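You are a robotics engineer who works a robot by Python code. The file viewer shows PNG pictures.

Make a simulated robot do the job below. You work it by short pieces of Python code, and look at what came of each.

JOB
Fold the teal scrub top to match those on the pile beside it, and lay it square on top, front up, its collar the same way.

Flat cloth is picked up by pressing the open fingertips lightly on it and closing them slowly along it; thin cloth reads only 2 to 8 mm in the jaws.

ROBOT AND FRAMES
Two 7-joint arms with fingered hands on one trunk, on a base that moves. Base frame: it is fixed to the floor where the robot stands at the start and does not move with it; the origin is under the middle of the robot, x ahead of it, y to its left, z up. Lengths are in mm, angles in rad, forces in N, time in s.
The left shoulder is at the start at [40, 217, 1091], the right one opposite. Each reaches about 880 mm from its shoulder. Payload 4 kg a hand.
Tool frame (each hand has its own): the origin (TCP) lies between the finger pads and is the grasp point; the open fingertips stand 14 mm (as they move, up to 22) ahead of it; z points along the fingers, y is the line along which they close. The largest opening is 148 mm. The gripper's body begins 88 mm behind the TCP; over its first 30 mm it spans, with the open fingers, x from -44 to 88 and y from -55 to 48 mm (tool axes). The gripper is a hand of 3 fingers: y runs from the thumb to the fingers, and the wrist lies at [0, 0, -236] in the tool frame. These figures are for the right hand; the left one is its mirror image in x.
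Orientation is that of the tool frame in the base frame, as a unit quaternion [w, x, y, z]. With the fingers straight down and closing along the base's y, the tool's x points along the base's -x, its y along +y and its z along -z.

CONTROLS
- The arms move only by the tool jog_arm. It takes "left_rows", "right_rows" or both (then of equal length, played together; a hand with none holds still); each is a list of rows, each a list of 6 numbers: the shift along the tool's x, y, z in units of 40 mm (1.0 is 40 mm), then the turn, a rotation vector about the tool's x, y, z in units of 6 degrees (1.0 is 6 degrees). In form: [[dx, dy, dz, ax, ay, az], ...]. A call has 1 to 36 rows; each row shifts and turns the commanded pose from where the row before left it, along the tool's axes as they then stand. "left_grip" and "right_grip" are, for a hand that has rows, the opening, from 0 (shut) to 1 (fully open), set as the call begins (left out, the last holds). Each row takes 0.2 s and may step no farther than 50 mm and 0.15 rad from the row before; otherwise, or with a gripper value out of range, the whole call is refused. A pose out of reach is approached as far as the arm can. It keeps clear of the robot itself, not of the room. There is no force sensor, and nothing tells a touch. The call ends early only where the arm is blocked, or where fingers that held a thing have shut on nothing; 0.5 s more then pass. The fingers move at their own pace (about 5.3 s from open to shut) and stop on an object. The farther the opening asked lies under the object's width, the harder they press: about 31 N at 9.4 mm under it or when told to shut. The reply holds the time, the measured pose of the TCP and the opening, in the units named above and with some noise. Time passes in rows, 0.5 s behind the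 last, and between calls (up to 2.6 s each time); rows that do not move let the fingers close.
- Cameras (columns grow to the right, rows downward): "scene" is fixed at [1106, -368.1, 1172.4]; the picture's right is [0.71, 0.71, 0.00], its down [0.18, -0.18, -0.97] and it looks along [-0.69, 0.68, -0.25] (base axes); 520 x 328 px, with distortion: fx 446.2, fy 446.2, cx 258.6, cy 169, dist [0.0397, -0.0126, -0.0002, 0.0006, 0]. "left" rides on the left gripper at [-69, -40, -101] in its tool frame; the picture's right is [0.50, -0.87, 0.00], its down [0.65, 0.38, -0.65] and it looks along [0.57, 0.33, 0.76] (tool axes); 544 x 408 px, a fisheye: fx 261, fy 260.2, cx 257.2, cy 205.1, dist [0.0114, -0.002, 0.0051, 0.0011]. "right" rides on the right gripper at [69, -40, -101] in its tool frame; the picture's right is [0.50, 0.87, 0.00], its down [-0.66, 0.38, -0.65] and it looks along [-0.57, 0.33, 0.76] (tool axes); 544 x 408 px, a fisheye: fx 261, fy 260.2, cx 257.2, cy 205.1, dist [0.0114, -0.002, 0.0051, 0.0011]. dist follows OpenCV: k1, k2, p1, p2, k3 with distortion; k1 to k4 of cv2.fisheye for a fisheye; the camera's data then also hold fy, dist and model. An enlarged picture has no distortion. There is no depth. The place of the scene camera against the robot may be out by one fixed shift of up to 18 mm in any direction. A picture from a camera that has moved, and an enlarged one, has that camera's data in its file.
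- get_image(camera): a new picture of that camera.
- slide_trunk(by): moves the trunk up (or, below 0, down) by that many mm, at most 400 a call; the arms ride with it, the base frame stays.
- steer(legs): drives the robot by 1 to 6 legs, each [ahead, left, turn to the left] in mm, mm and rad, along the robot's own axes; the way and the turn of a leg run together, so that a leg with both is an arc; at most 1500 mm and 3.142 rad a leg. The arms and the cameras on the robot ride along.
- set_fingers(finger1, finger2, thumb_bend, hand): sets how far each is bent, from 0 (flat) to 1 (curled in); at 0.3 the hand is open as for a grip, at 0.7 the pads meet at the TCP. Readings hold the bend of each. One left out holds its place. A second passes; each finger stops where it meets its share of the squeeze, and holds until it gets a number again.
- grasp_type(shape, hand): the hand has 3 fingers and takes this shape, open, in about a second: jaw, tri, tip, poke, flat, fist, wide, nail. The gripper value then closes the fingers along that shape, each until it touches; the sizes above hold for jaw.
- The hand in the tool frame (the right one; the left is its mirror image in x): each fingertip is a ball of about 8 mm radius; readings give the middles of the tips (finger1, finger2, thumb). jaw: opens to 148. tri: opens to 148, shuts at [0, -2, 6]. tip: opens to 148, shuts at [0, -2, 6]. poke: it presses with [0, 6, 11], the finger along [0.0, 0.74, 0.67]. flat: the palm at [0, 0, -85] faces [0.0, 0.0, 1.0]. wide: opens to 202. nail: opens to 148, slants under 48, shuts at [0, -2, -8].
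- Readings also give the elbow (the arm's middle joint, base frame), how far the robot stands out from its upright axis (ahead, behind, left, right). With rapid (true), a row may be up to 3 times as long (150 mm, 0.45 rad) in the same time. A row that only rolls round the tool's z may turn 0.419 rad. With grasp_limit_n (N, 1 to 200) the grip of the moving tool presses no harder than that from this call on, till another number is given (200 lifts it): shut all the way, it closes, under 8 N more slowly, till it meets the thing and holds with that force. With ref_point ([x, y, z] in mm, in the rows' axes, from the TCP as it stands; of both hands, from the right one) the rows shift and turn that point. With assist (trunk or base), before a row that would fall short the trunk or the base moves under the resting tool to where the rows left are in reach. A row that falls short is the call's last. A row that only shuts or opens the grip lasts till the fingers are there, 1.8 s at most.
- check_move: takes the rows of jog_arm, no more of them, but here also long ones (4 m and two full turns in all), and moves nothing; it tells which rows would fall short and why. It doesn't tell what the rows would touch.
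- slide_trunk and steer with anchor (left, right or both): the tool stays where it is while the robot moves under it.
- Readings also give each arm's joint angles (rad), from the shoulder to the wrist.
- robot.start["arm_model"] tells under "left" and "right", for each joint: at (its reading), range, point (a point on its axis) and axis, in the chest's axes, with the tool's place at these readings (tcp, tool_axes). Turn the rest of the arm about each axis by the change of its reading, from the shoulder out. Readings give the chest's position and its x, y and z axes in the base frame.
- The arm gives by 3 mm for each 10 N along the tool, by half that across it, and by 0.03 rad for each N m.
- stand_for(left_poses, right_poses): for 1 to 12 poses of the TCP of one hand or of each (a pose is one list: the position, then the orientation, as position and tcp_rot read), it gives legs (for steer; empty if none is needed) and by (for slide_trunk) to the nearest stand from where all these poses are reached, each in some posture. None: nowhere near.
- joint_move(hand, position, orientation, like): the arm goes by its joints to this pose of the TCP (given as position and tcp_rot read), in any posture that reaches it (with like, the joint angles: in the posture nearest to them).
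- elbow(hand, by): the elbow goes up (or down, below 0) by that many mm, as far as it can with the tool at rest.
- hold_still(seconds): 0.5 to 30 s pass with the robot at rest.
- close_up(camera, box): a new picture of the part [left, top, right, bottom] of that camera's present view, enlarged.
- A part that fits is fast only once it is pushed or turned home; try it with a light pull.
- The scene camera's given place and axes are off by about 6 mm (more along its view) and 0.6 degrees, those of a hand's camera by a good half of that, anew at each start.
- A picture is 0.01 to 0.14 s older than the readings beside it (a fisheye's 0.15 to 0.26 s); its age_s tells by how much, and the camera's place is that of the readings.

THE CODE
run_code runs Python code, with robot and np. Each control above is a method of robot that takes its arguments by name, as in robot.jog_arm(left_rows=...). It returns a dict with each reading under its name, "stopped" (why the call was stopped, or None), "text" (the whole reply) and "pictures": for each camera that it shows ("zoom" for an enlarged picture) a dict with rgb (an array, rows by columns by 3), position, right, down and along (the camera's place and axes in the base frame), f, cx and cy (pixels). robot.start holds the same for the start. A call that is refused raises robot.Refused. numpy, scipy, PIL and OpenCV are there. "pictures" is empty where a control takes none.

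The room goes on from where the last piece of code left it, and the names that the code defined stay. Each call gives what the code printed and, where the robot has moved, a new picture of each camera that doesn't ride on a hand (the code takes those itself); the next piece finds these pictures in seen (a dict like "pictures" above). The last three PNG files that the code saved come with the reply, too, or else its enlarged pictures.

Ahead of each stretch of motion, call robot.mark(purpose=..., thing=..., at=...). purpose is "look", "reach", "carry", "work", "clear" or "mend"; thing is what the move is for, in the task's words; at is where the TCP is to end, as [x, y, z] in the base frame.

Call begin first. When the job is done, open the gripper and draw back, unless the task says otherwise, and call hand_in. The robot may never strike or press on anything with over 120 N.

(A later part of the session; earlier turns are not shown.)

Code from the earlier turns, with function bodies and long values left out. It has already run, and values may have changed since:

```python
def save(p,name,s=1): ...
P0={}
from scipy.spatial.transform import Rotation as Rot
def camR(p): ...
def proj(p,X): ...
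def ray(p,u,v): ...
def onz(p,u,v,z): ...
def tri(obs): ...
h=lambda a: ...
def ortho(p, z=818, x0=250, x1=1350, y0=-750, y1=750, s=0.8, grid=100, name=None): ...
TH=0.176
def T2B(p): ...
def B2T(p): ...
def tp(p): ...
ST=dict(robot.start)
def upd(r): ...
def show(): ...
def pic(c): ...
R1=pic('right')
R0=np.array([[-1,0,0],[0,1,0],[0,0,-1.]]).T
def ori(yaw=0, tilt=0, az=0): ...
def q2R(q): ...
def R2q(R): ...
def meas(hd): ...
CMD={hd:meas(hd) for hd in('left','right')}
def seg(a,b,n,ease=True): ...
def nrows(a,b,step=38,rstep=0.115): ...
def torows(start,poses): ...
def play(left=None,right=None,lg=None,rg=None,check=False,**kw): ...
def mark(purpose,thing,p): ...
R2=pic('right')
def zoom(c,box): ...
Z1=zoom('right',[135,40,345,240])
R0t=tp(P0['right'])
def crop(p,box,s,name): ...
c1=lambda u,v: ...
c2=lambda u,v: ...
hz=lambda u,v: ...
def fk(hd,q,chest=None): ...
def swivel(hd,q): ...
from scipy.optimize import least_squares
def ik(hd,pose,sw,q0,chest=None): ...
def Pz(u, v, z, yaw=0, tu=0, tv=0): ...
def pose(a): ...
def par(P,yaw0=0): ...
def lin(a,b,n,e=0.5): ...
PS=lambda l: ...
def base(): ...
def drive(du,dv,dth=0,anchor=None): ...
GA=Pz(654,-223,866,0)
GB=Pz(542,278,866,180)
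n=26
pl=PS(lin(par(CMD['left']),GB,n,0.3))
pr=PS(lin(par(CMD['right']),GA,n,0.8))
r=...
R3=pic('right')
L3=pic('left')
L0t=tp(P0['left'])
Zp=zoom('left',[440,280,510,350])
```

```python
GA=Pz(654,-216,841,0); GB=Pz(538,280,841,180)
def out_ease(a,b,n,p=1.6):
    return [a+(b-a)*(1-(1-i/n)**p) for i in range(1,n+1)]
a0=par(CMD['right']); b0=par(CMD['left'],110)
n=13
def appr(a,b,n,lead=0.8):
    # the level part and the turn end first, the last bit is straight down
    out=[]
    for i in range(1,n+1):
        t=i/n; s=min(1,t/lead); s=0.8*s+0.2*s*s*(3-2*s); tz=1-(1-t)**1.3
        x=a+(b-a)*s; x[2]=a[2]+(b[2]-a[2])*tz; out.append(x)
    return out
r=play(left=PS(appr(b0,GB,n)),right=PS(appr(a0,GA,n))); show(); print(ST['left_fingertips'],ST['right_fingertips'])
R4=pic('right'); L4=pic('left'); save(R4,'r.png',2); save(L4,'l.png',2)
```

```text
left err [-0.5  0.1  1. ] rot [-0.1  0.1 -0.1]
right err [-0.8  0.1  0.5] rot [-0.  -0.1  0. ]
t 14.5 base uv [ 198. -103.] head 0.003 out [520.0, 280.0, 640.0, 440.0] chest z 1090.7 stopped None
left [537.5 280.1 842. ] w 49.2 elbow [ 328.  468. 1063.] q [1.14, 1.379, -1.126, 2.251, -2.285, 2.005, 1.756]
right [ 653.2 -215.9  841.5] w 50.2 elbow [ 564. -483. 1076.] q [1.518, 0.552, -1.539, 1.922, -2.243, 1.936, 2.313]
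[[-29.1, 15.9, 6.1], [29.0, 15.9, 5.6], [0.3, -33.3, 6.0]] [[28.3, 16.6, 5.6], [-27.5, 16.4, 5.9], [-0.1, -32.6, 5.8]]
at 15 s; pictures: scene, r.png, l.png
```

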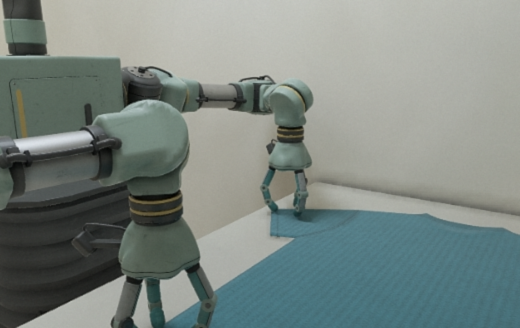

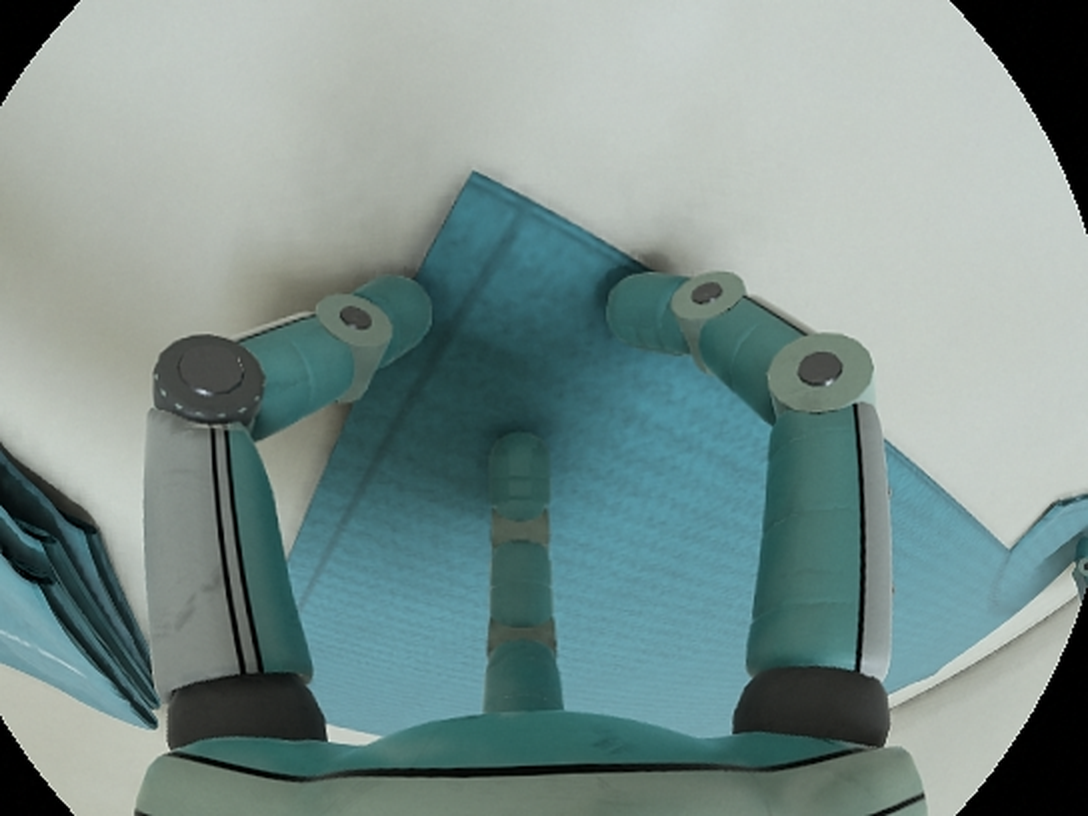

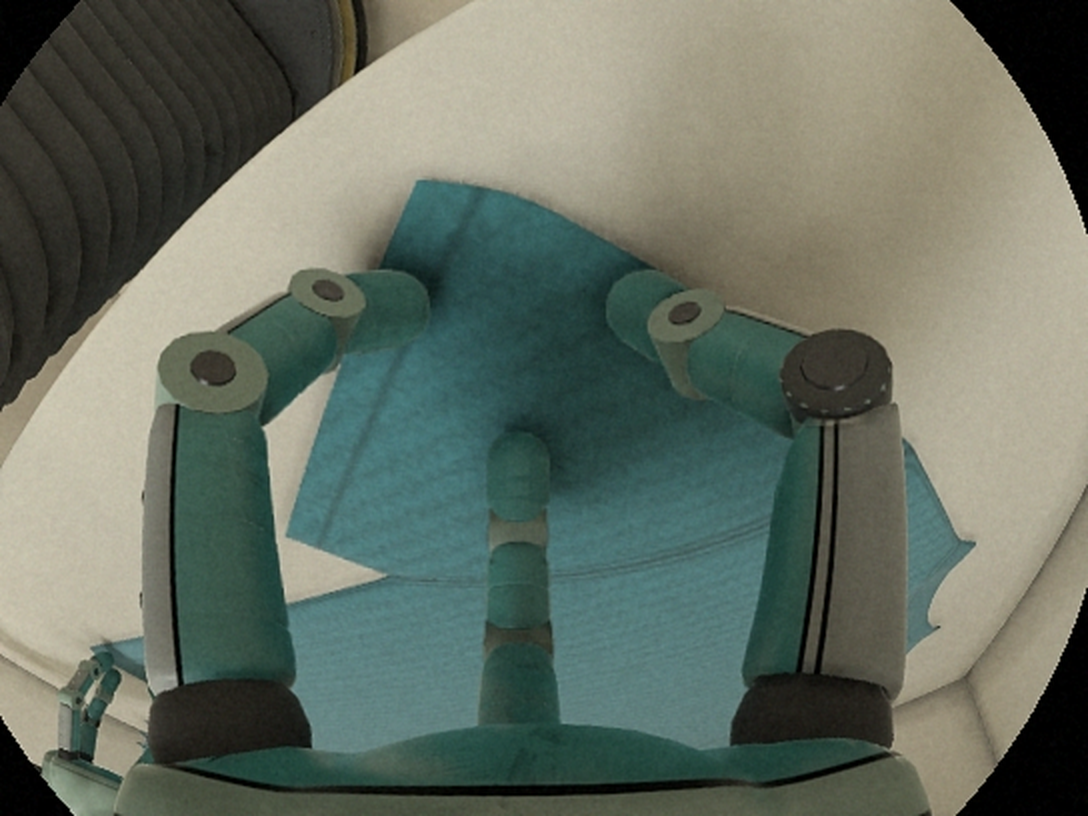

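```python
print('hem near',tri([(R4,*hz(474,171)),(R3,*hz(726,95))]),onz(R4,*hz(474,171),821))
print('cuff',tri([(L4,*hz(417,181)),(L3,*hz(361,132))]),onz(L4,*hz(417,181),821))
print('low',tri([(L4,*hz(287,535)),(L3,*hz(580,367))]))
GA[2]=GB[2]=833
a0=par(CMD['right']); b0=par(CMD['left'],180)
r=play(left=PS(lin(b0,GB,3,0)),right=PS(lin(a0,GA,3,0))); show(); print(ST['left_fingertips'],ST['right_fingertips'])
save(zoom('left',[170,100,350,260]),'l.png',1.5); save(zoom('right',[170,80,350,260]),'r.png',1.5)
```

```text
hem near (array([ 616.54648553, -247.33853858,  820.63803475]), [array([-0. , -0.4]), array([0. , 0.2])]) [ 616.60354667 -247.25658811  821.        ]
cuff (array([486.3776113 , 284.07240888, 819.97396516]), [array([ 1.9, -0.5]), array([-0.2,  1. ])]) [485.94798801 283.47927763 821.        ]
low (array([573.62590359, 144.54776284, 819.88491794]), [array([ 0.7, -0.1]), array([-0.3,  0.5])])
left err [-0.7 -0.6  3.4] rot [-0.2 -0.1 -0.1]
right err [-1.1  0.1  3.5] rot [ 0.1 -0.2  0. ]
t 15.6 base uv [ 198. -103.] head 0.003 out [520.0, 280.0, 640.0, 440.0] chest z 1090.8 stopped None
left [537.3 279.4 836.4] w 50.0 elbow [ 328.  468. 1061.] q [1.122, 1.375, -1.129, 2.25, -2.288, 1.983, 1.768]
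right [ 652.9 -215.9  836.5] w 50.5 elbow [ 564. -483. 1072.] q [1.508, 0.553, -1.541, 1.923, -2.255, 1.925, 2.32]
[[-29.1, 15.9, 6.1], [28.0, 16.0, 6.0], [0.3, -33.3, 6.0]] [[28.5, 15.7, 5.9], [-29.5, 16.4, 5.3], [-0.1, -32.6, 5.8]]
at 16 s; pictures: scene, l.png, r.png
```

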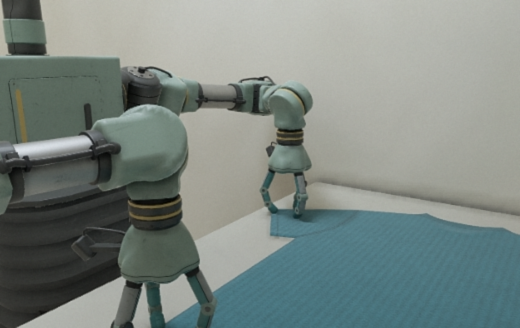

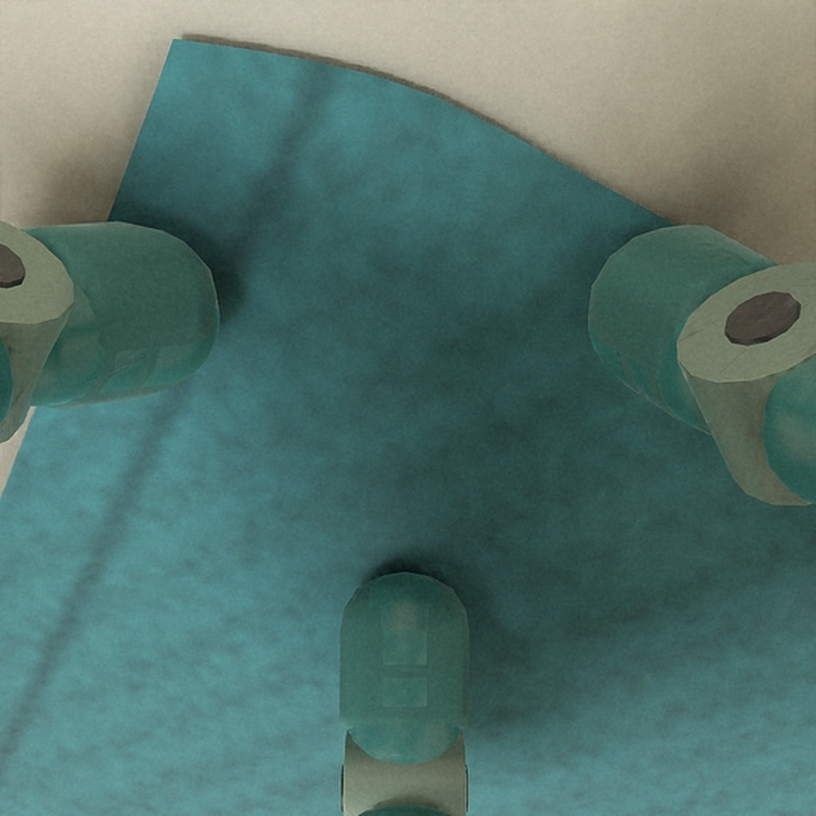

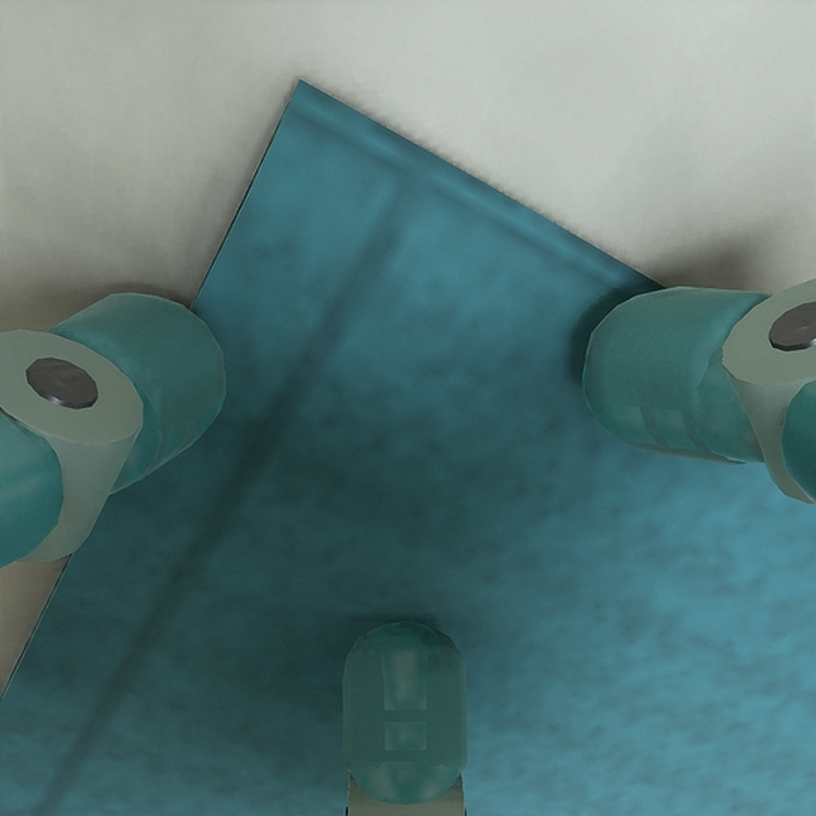

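```python
r=play(left=PS([GB]*3),right=PS([GA]*3),lg=0,rg=0); show(); print(ST['left_fingertips'],ST['right_fingertips'])
save(zoom('left',[150,80,370,280]),'l.png',1.5); save(zoom('right',[150,70,370,280]),'r.png',1.5); save(zoom('scene',[245,170,365,250]),'s.png',1.5)
```

```text
left err [-0.4 -0.4  3.5] rot [ 0.1 -0.2 -0.1]
right err [-0.4  0.4  3.9] rot [ 0.1 -0.2  0.1]
t 18.8 base uv [ 198. -103.] head 0.003 out [520.0, 280.0, 640.0, 440.0] chest z 1090.7 stopped None
left [537.6 279.6 836.5] w 1.5 elbow [ 329.  468. 1061.] q [1.124, 1.375, -1.129, 2.251, -2.295, 1.986, 1.768]
right [ 653.6 -215.6  836.9] w 2.8 elbow [ 564. -483. 1072.] q [1.508, 0.552, -1.541, 1.918, -2.253, 1.925, 2.316]
[[-9.1, 6.3, 5.4], [7.9, 6.9, 5.0], [-0.6, -5.4, 5.0]] [[6.9, 5.3, 6.1], [-9.5, 7.9, 4.5], [0.4, -8.7, 6.9]]
at 19 s; pictures: scene, l.png, r.png, s.png
```

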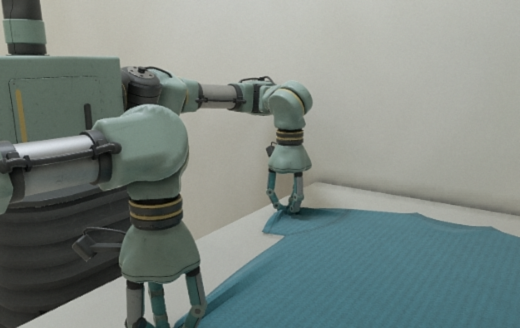

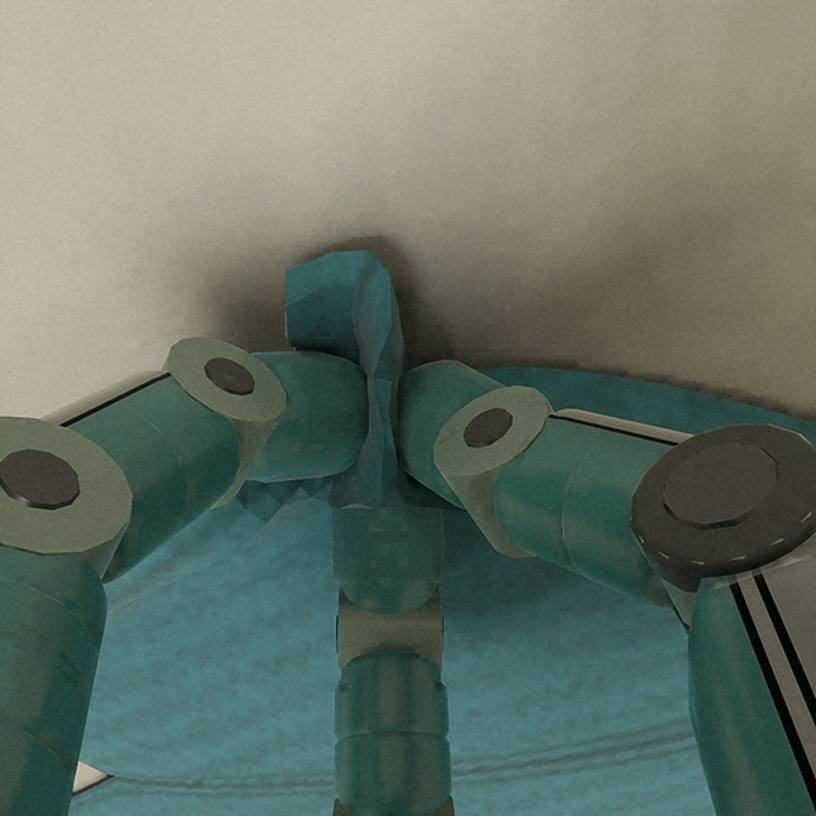

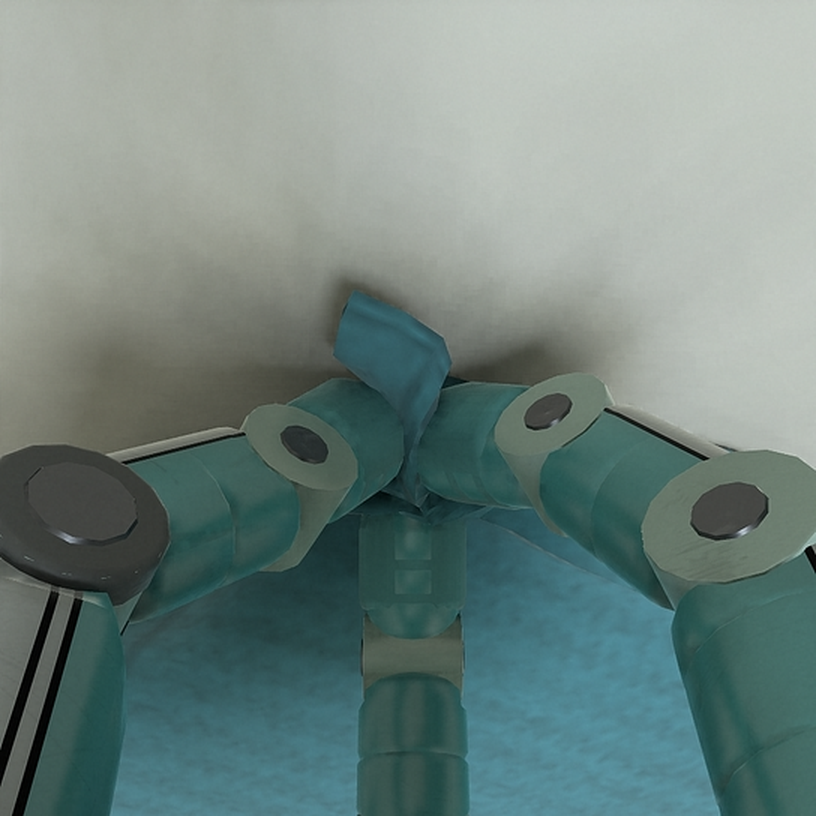

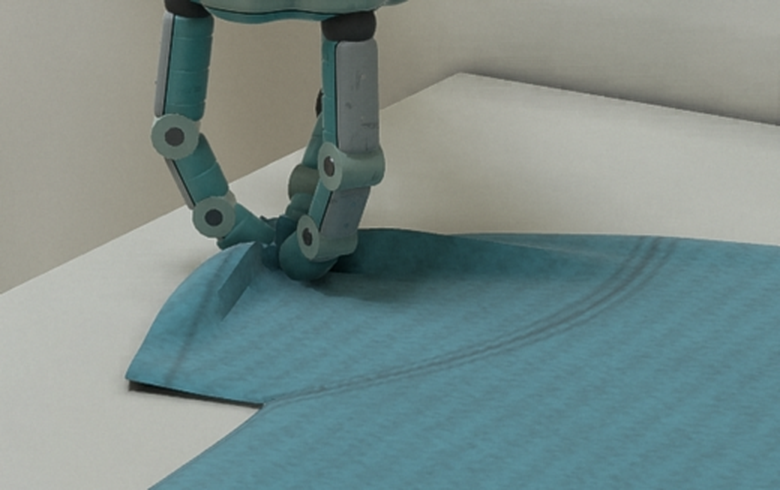

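```python
print(ray(L3,*hz(50,478)),L3['position'],onz(L3,*hz(50,478),0))
mark('work','scrub top: draw it nearer by its near edge',[308,235,858])
GA[2]=GB[2]=858
a0=par(CMD['right']); b0=par(CMD['left'],180)
r=play(left=PS(lin(b0,GB,3,0.3)),right=PS(lin(a0,GA,3,0.3))); show()
S5=pic('scene'); R5=pic('right'); L5=pic('left')
ortho(S5,z=821,x0=400,x1=1100,y0=-300,y1=600,s=1.2,grid=50,name='o1.png'); save(R5,'r.png',1.5)
ortho(L3,z=0,x0=-1500,x1=600,y0=-1200,y1=900,s=0.4,grid=200,name='o2.png')
```

```text
[-0.82077919 -0.40760252 -0.40022708] [ 557.76718368  316.12247439 1049.4       ] [-1594.32529279  -752.61601488     0.        ]
left err [-0.3 -0.2  0.5] rot [ 0.1 -0.  -0.1]
right err [-0.6 -0.2  0.5] rot [-0.  -0.1  0. ]
t 20.1 base uv [ 198. -103.] head 0.003 out [520.0, 280.0, 640.0, 440.0] chest z 1090.6 stopped None
left [537.7 279.8 858.5] w 1.5 elbow [ 330.  467. 1067.] q [1.182, 1.375, -1.108, 2.255, -2.281, 2.068, 1.73]
right [ 653.4 -216.2  858.5] w 2.8 elbow [ 565. -483. 1086.] q [1.552, 0.553, -1.527, 1.922, -2.22, 1.962, 2.3]
at 20 s; pictures: scene, o1.png, r.png, o2.png
```

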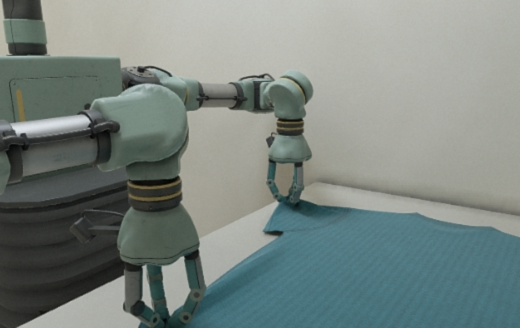

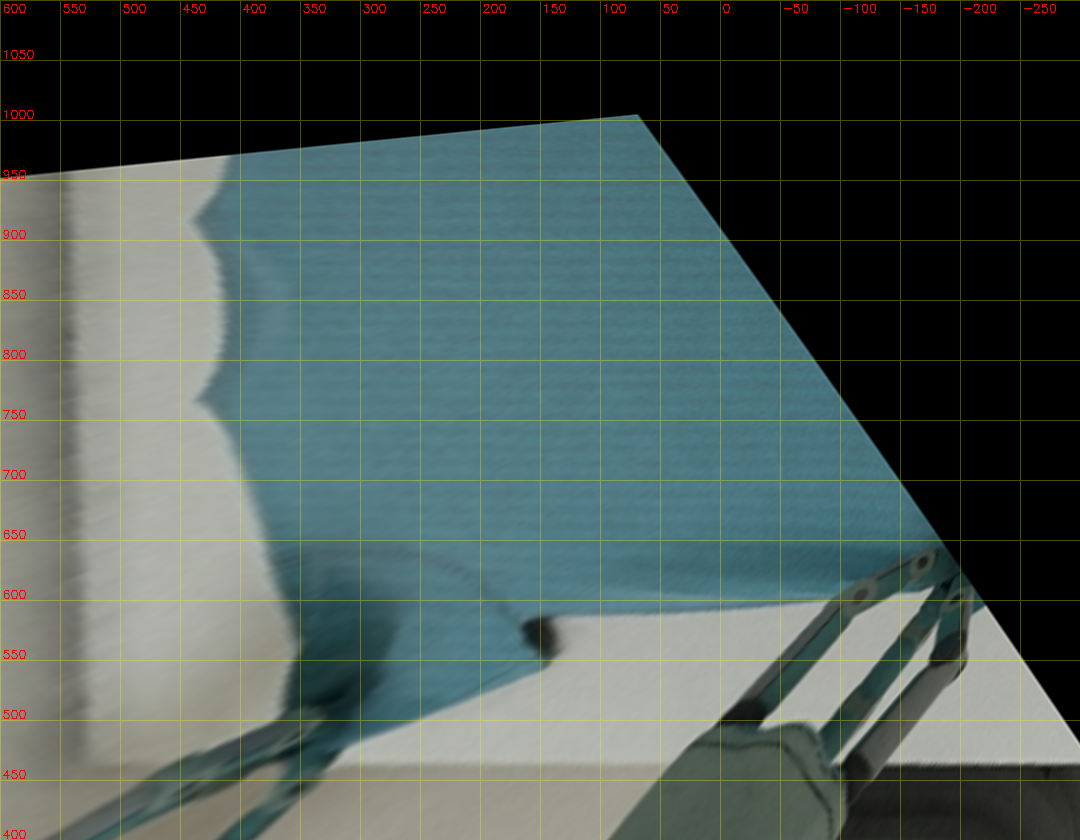

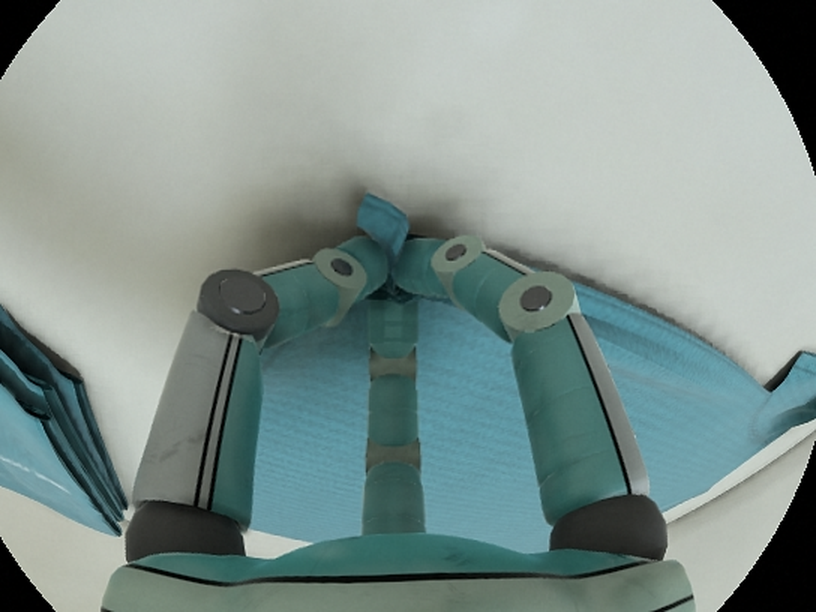

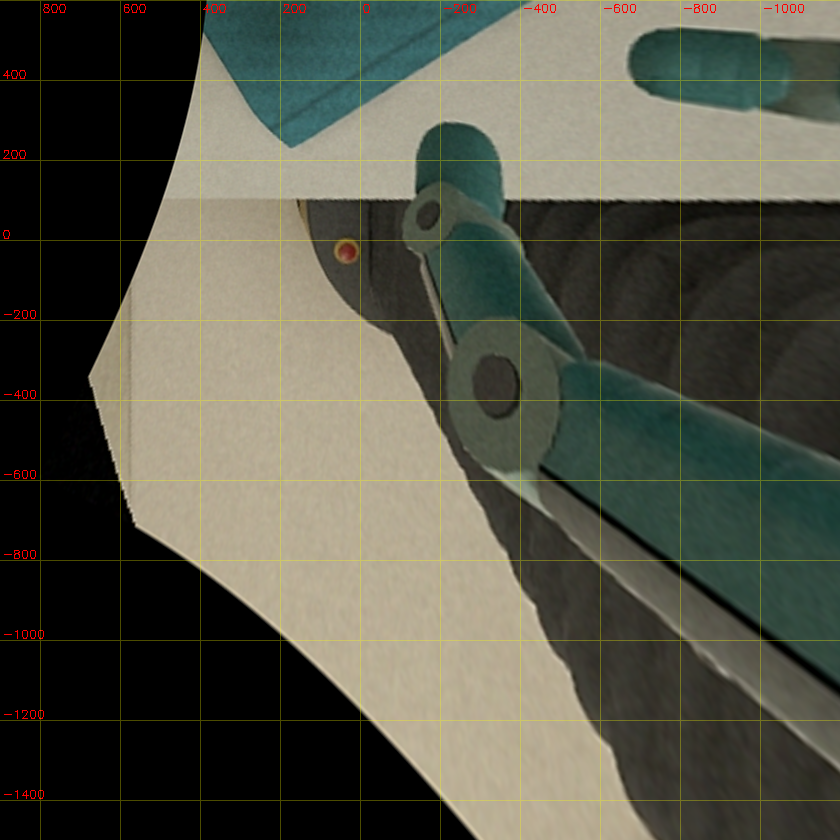

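```python
r=drive(-228,-45); show()
S6=pic('scene'); R6=pic('right'); L6=pic('left')
ortho(S6,z=821,x0=250,x1=1050,y0=-350,y1=600,s=1.1,grid=50,name='o1.png'); save(R6,'r.png',2); save(L6,'l.png',2)
```

```text
t 24.5 base uv [ -43. -145.] head -0.007 out [520.0, 280.0, 640.0, 440.0] chest z 1090.7 stopped None
left [299.6 232.3 859.7] w 1.5 elbow [  94.  422. 1067.] q [1.182, 1.377, -1.107, 2.26, -2.281, 2.07, 1.731]
right [ 412.8 -264.4  859.2] w 2.8 elbow [ 324. -531. 1087.] q [1.552, 0.553, -1.527, 1.927, -2.222, 1.962, 2.304]
at 25 s; pictures: scene, o1.png, r.png, l.png
```

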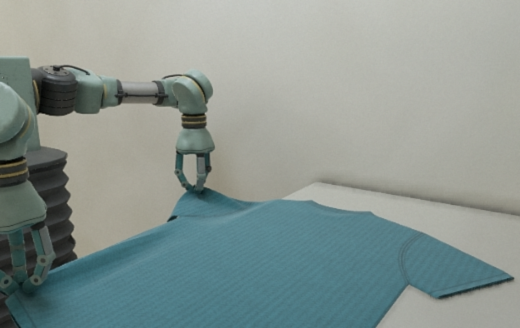

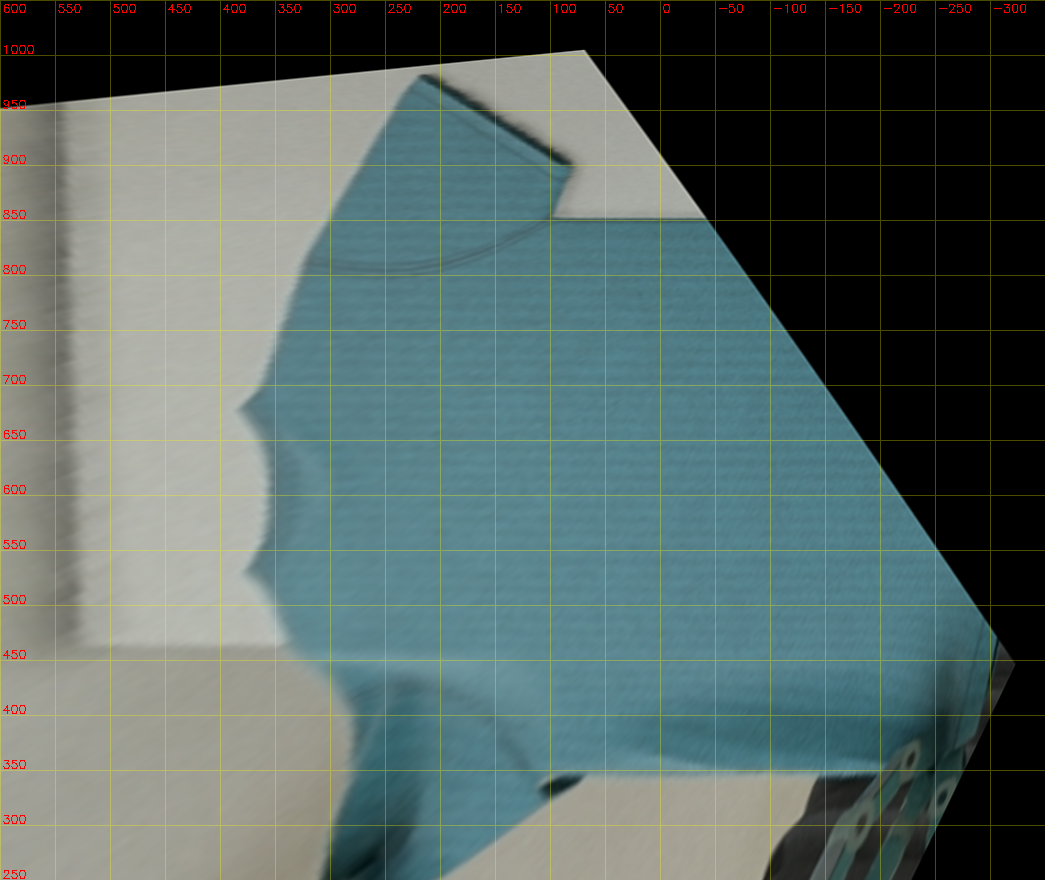

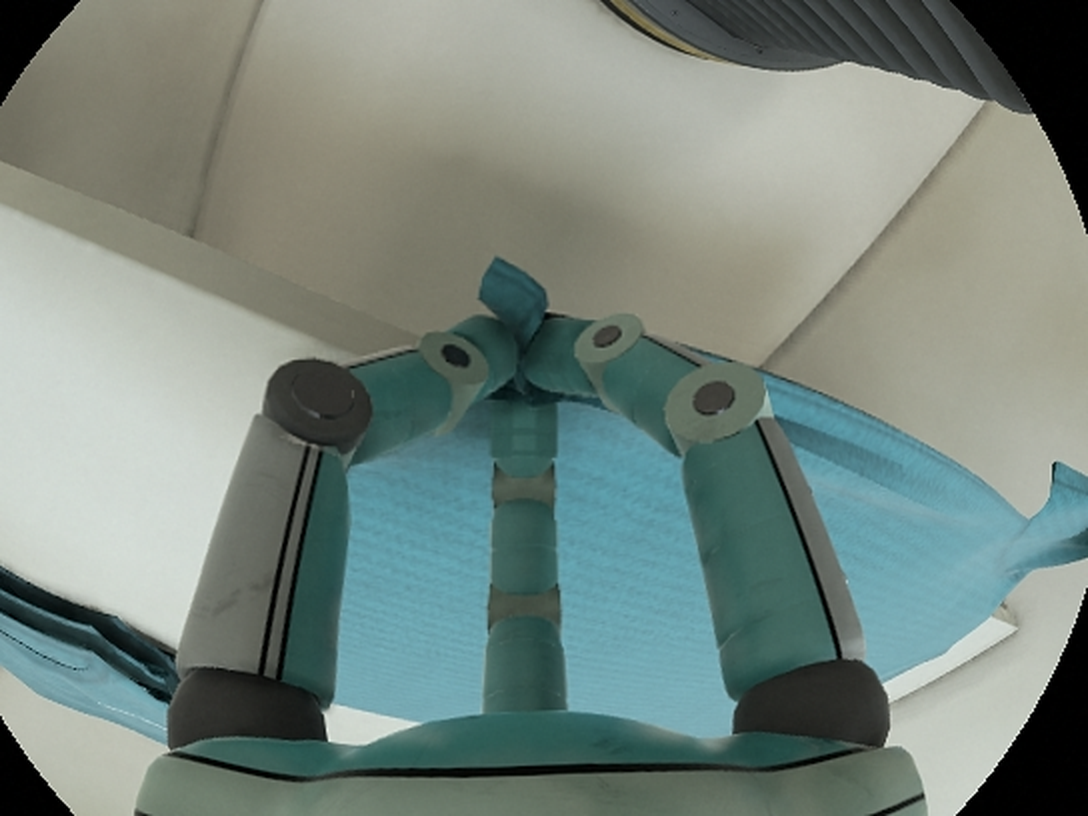

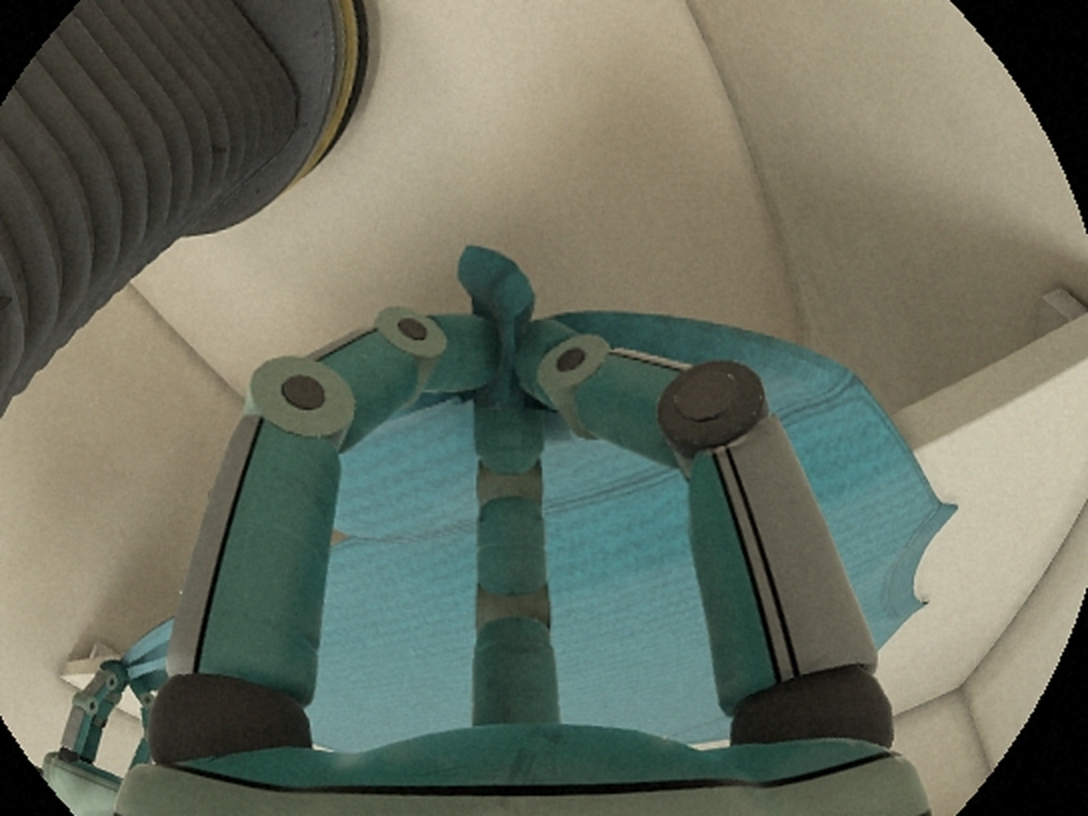

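```python
St=tp(P0['scene'])
OBS={'hemN':[('right',R0t,296,386),('right',R1,318,127),('right',R3,726,95),('right',R4,474,171),('left',L3,628,651)],
'hemF':[('right',R0t,287,611),('right',R2,706,365),('right',R3,453,597)],
'cuffN':[('left',L0t,350,143),('left',L3,361,132),('left',L4,417,181),('scene',St,543,418)],
'lowN':[('right',R0t,695,452),('right',R1,781,321),('left',L3,580,367),('left',L4,287,535),('scene',St,541,472)],
'pitN':[('right',R0t,689,484),('right',R1,761,366),('left',L4,388,577),('scene',St,588,476),('right',R4,1008,549)],
'colN':[('right',R0t,772,587),('left',L4,975,542),('scene',St,853,428)],
'colF':[('right',R0t,714,631),('right',R1,719,595),('left',L4,940,627),('scene',St,1005,457)],
'tab':[('right',R0t,961,458),('right',R1,1003,413),('scene',St,633,364),('right',R6,1018,629)],
'colN6':[('left',L6,957,506),('scene',S6,2*310.5+.5,2*199.5+.5)],
}
def fix(c,p,x):
    i={'left':0,'right':1,'scene':2}[c]*6
    q=dict(p); R=camR(p); ref=camR(p.get('_ref',p))
    q['position']=np.array(p['position'])+ref.T@x[i:i+3]
    D=Rot.from_rotvec(ref.T@x[i+3:i+6]).as_matrix()
    q['right'],q['down'],q['along']=(D@R.T).T
    return q
del OBS['colN6']
names=list(OBS)
X0=np.array([tri([(p,*hz(u,v)) for c,p,u,v in OBS[n]])[0] for n in names])
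def res(y):
    x=y[:18]; X=y[18:].reshape(-1,3); r=[]
    for n,P in zip(names,X):
        for c,p,u,v in OBS[n]: r+=list((proj(fix(c,p,x),P)-hz(u,v))/0.6)
        r.append((P[2]-(817.5 if n=='tab' else 821.5))/1.5)
    r+=list(x[0:3]/3)+list(x[3:6]/0.005)+list(x[6:9]/3)+list(x[9:12]/0.005)+list(x[12:15]/10)+list(x[15:18]/0.008)
    return np.array(r)
s=least_squares(res,np.r_[np.zeros(18),X0.ravel()],x_scale=np.r_[np.tile([1,1,1,.002,.002,.002],3),np.ones(X0.size)])
CAL=s.x[:18]; print(CAL.reshape(3,6).round(4)); print(dict(zip(names,s.x[18:].reshape(-1,3).round(1).tolist()))); print(np.sqrt(np.mean(s.fun**2)))
def pic(c):
    return fix(c,tp(robot.get_image(camera=c)['pictures'][c]),CAL)
def zoom(c,box):
    ref=tp(robot.get_image(camera=c)['pictures'][c]); p=tp(robot.close_up(camera=c,box=box)['pictures']['zoom']); p['_ref']=ref
    return fix(c,p,CAL)
S6=pic('scene'); L6=pic('left')
print('collar L6',onz(L6,*hz(957,506),822).round(),onz(L6,*hz(927,603),822).round())
Zs=zoom('scene',[270,170,520,328])
ortho(Zs,z=822,x0=400,x1=1050,y0=-150,y1=500,s=1.6,grid=50,name='o1.png')
ortho(fix('right',{**Z1,'_ref':R2},CAL),z=876,x0=760,x1=1260,y0=-720,y1=-260,s=2,grid=50,name='o2.png')
```

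```text
[[ 3.7920e-01  5.7130e-01  2.8435e+00 -1.3000e-03 -3.9000e-03  2.3000e-03]
 [-2.0864e+00  8.3920e-01 -1.1735e+00  3.0000e-04  2.6000e-03  8.0000e-03]
 [ 4.2860e+00 -4.5820e-01 -3.5410e-01  5.0000e-03  7.6000e-03  4.6000e-03]]
{'hemN': [617.0, -248.5, 823.5], 'hemF': [1116.4, -251.1, 821.2], 'cuffN': [487.7, 283.0, 821.6], 'lowN': [573.0, 145.7, 821.3], 'pitN': [618.3, 165.8, 821.1], 'colN': [794.8, 455.7, 820.3], 'colF': [947.2, 452.7, 821.0], 'tab': [462.8, 562.8, 818.1]}
0.6938718849878637
collar L6 [532. 397. 822.] [685. 394. 822.]
at 25 s; pictures: o1.png, o2.png
```

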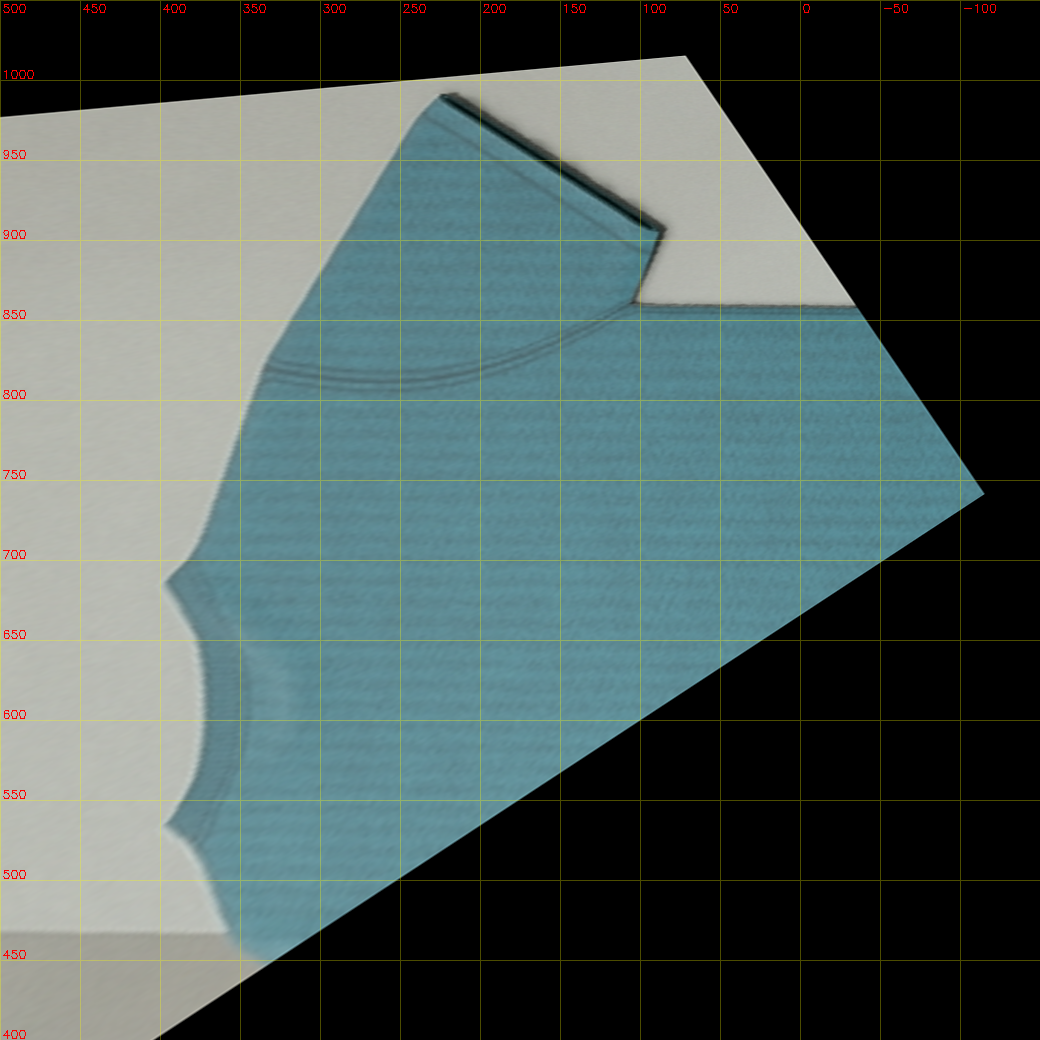

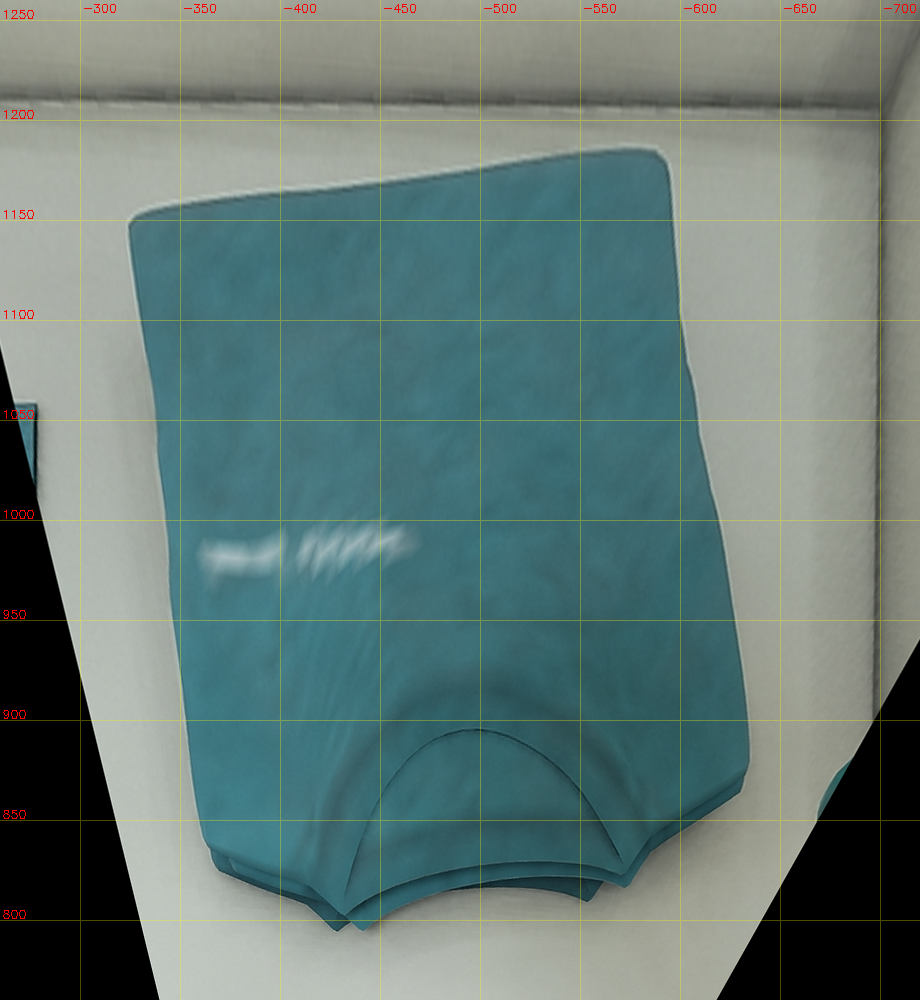

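```python
mark('work','scrub top: fold the near side in',[645,232,852])
def arc(p0,p1,uc,ts,zc=825,sag=6):
    # p0,p1: start and end (u,v,z,yaw,tu,tv) of the TCP; arc about the line u=uc
    a0=np.arctan2(p0[2]-6-zc,p0[0]-uc); a1=np.arctan2(p1[2]-6-zc,p1[0]-uc)
    r0=np.hypot(p0[2]-6-zc,p0[0]-uc); r1=np.hypot(p1[2]-6-zc,p1[0]-uc); out=[]
    for t in ts:
        x=p0+(p1-p0)*t; a=a0+(a1-a0)*t; r=r0+(r1-r0)*t-sag*np.sin(np.pi*t)
        x[0]=uc+r*np.cos(a); x[2]=zc+6+r*np.sin(a); x[4:6]=p0[4:6]+(p1[4:6]-p0[4:6])*t**2
        out.append(x)
    return out
for hd in CMD: CMD[hd]=(CMD[hd][0]-[0,0,0.6],CMD[hd][1])
A0=par(CMD['right']); B0=par(CMD['left'],180); print(A0.round(1),B0.round(1))
A1=Pz(522,A0[1],853,A0[3],-38,0); B1=Pz(646,B0[1],853,B0[3],-30,0)
n=13; ts=[0.66*(0.5*t+0.5*t*t*(3-2*t)) for t in np.arange(1,n+1)/n]
pa=arc(A0,A1,470,ts,sag=2); pb=arc(B0,B1,475,ts,sag=8); print(pa[-1].round(),pb[-1].round())
c=play(left=PS(pb),right=PS(pa),check=True)
if 'every row' in c['text']:
    r=play(left=PS(pb),right=PS(pa)); show()
    save(zoom('scene',[60,110,400,328]),'s.png',2)
```

```text
[ 4.128e+02 -2.644e+02  8.586e+02 -3.000e-01  2.000e-01 -0.000e+00] [2.996e+02 2.323e+02 8.591e+02 1.797e+02 1.000e-01 1.000e-01]
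[ 492. -264.  884.   -0.  -16.   -0.] [551. 232. 980. 180. -13.   0.]
every row is in reach
left fingertips at the last pose, as now bent (base frame): [[494.0, 317.0, 977.0], [511.0, 319.0, 973.0], [501.0, 330.0, 974.0]]
right fingertips at the last pose, as now bent (base frame): [[522.0, -171.0, 880.0], [538.0, -166.0, 876.0], [531.0, -184.0, 878.0]]
left err [3.1 0.7 0.6] rot [-0.   0.1 -0.2]
right err [ 0.6 -0.2  0.6] rot [ 0.  -0.1  0.2]
t 28.3 base uv [ -43. -145.] head -0.007 out [710.0, 280.0, 450.0, 380.0] chest z 1090.2 stopped None
left [554.2 233.1 980.5] w 1.5 elbow [ 326.  214. 1172.] q [1.838, 0.49, -1.84, 0.548, -2.295, 2.485, 0.635]
right [ 492.4 -264.6  884.4] w 3.0 elbow [ 351. -459. 1119.] q [1.658, 0.34, -1.66, 1.22, -1.993, 2.133, 1.723]
at 28 s; pictures: scene, s.png
```

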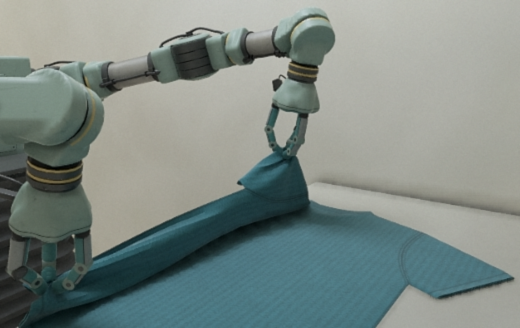

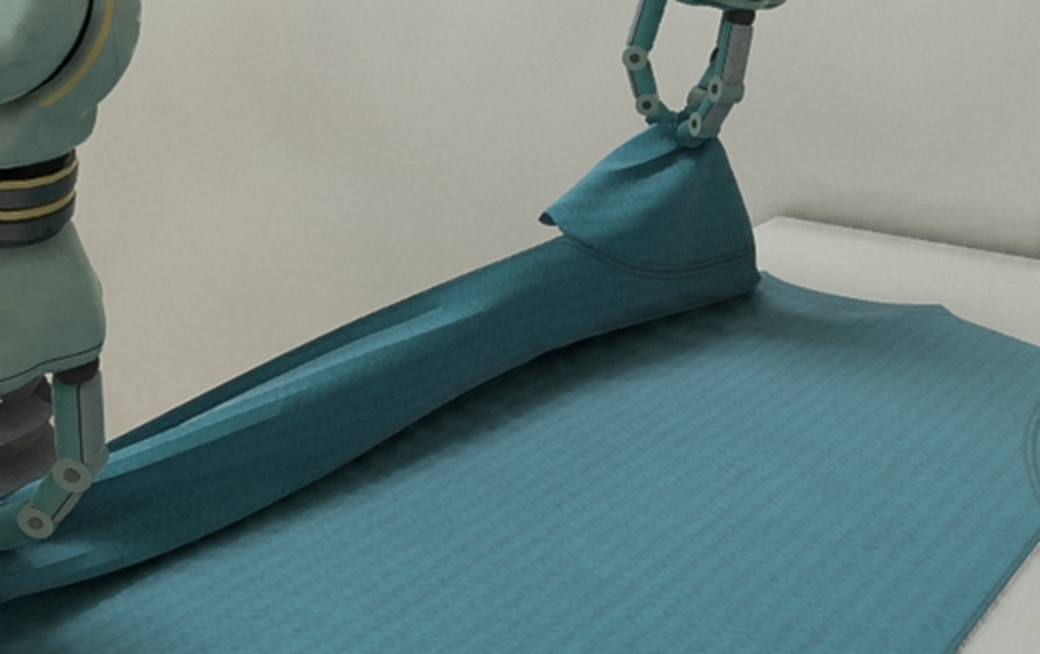

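```python
R7=pic('right'); L7=pic('left'); save(R7,'r.png',2); save(L7,'l.png',2)
ortho(pic('scene'),z=822,x0=400,x1=1050,y0=-350,y1=500,s=1.2,grid=50,name='o1.png')
```

```text
at 29 s; pictures: r.png, l.png, o1.png
```

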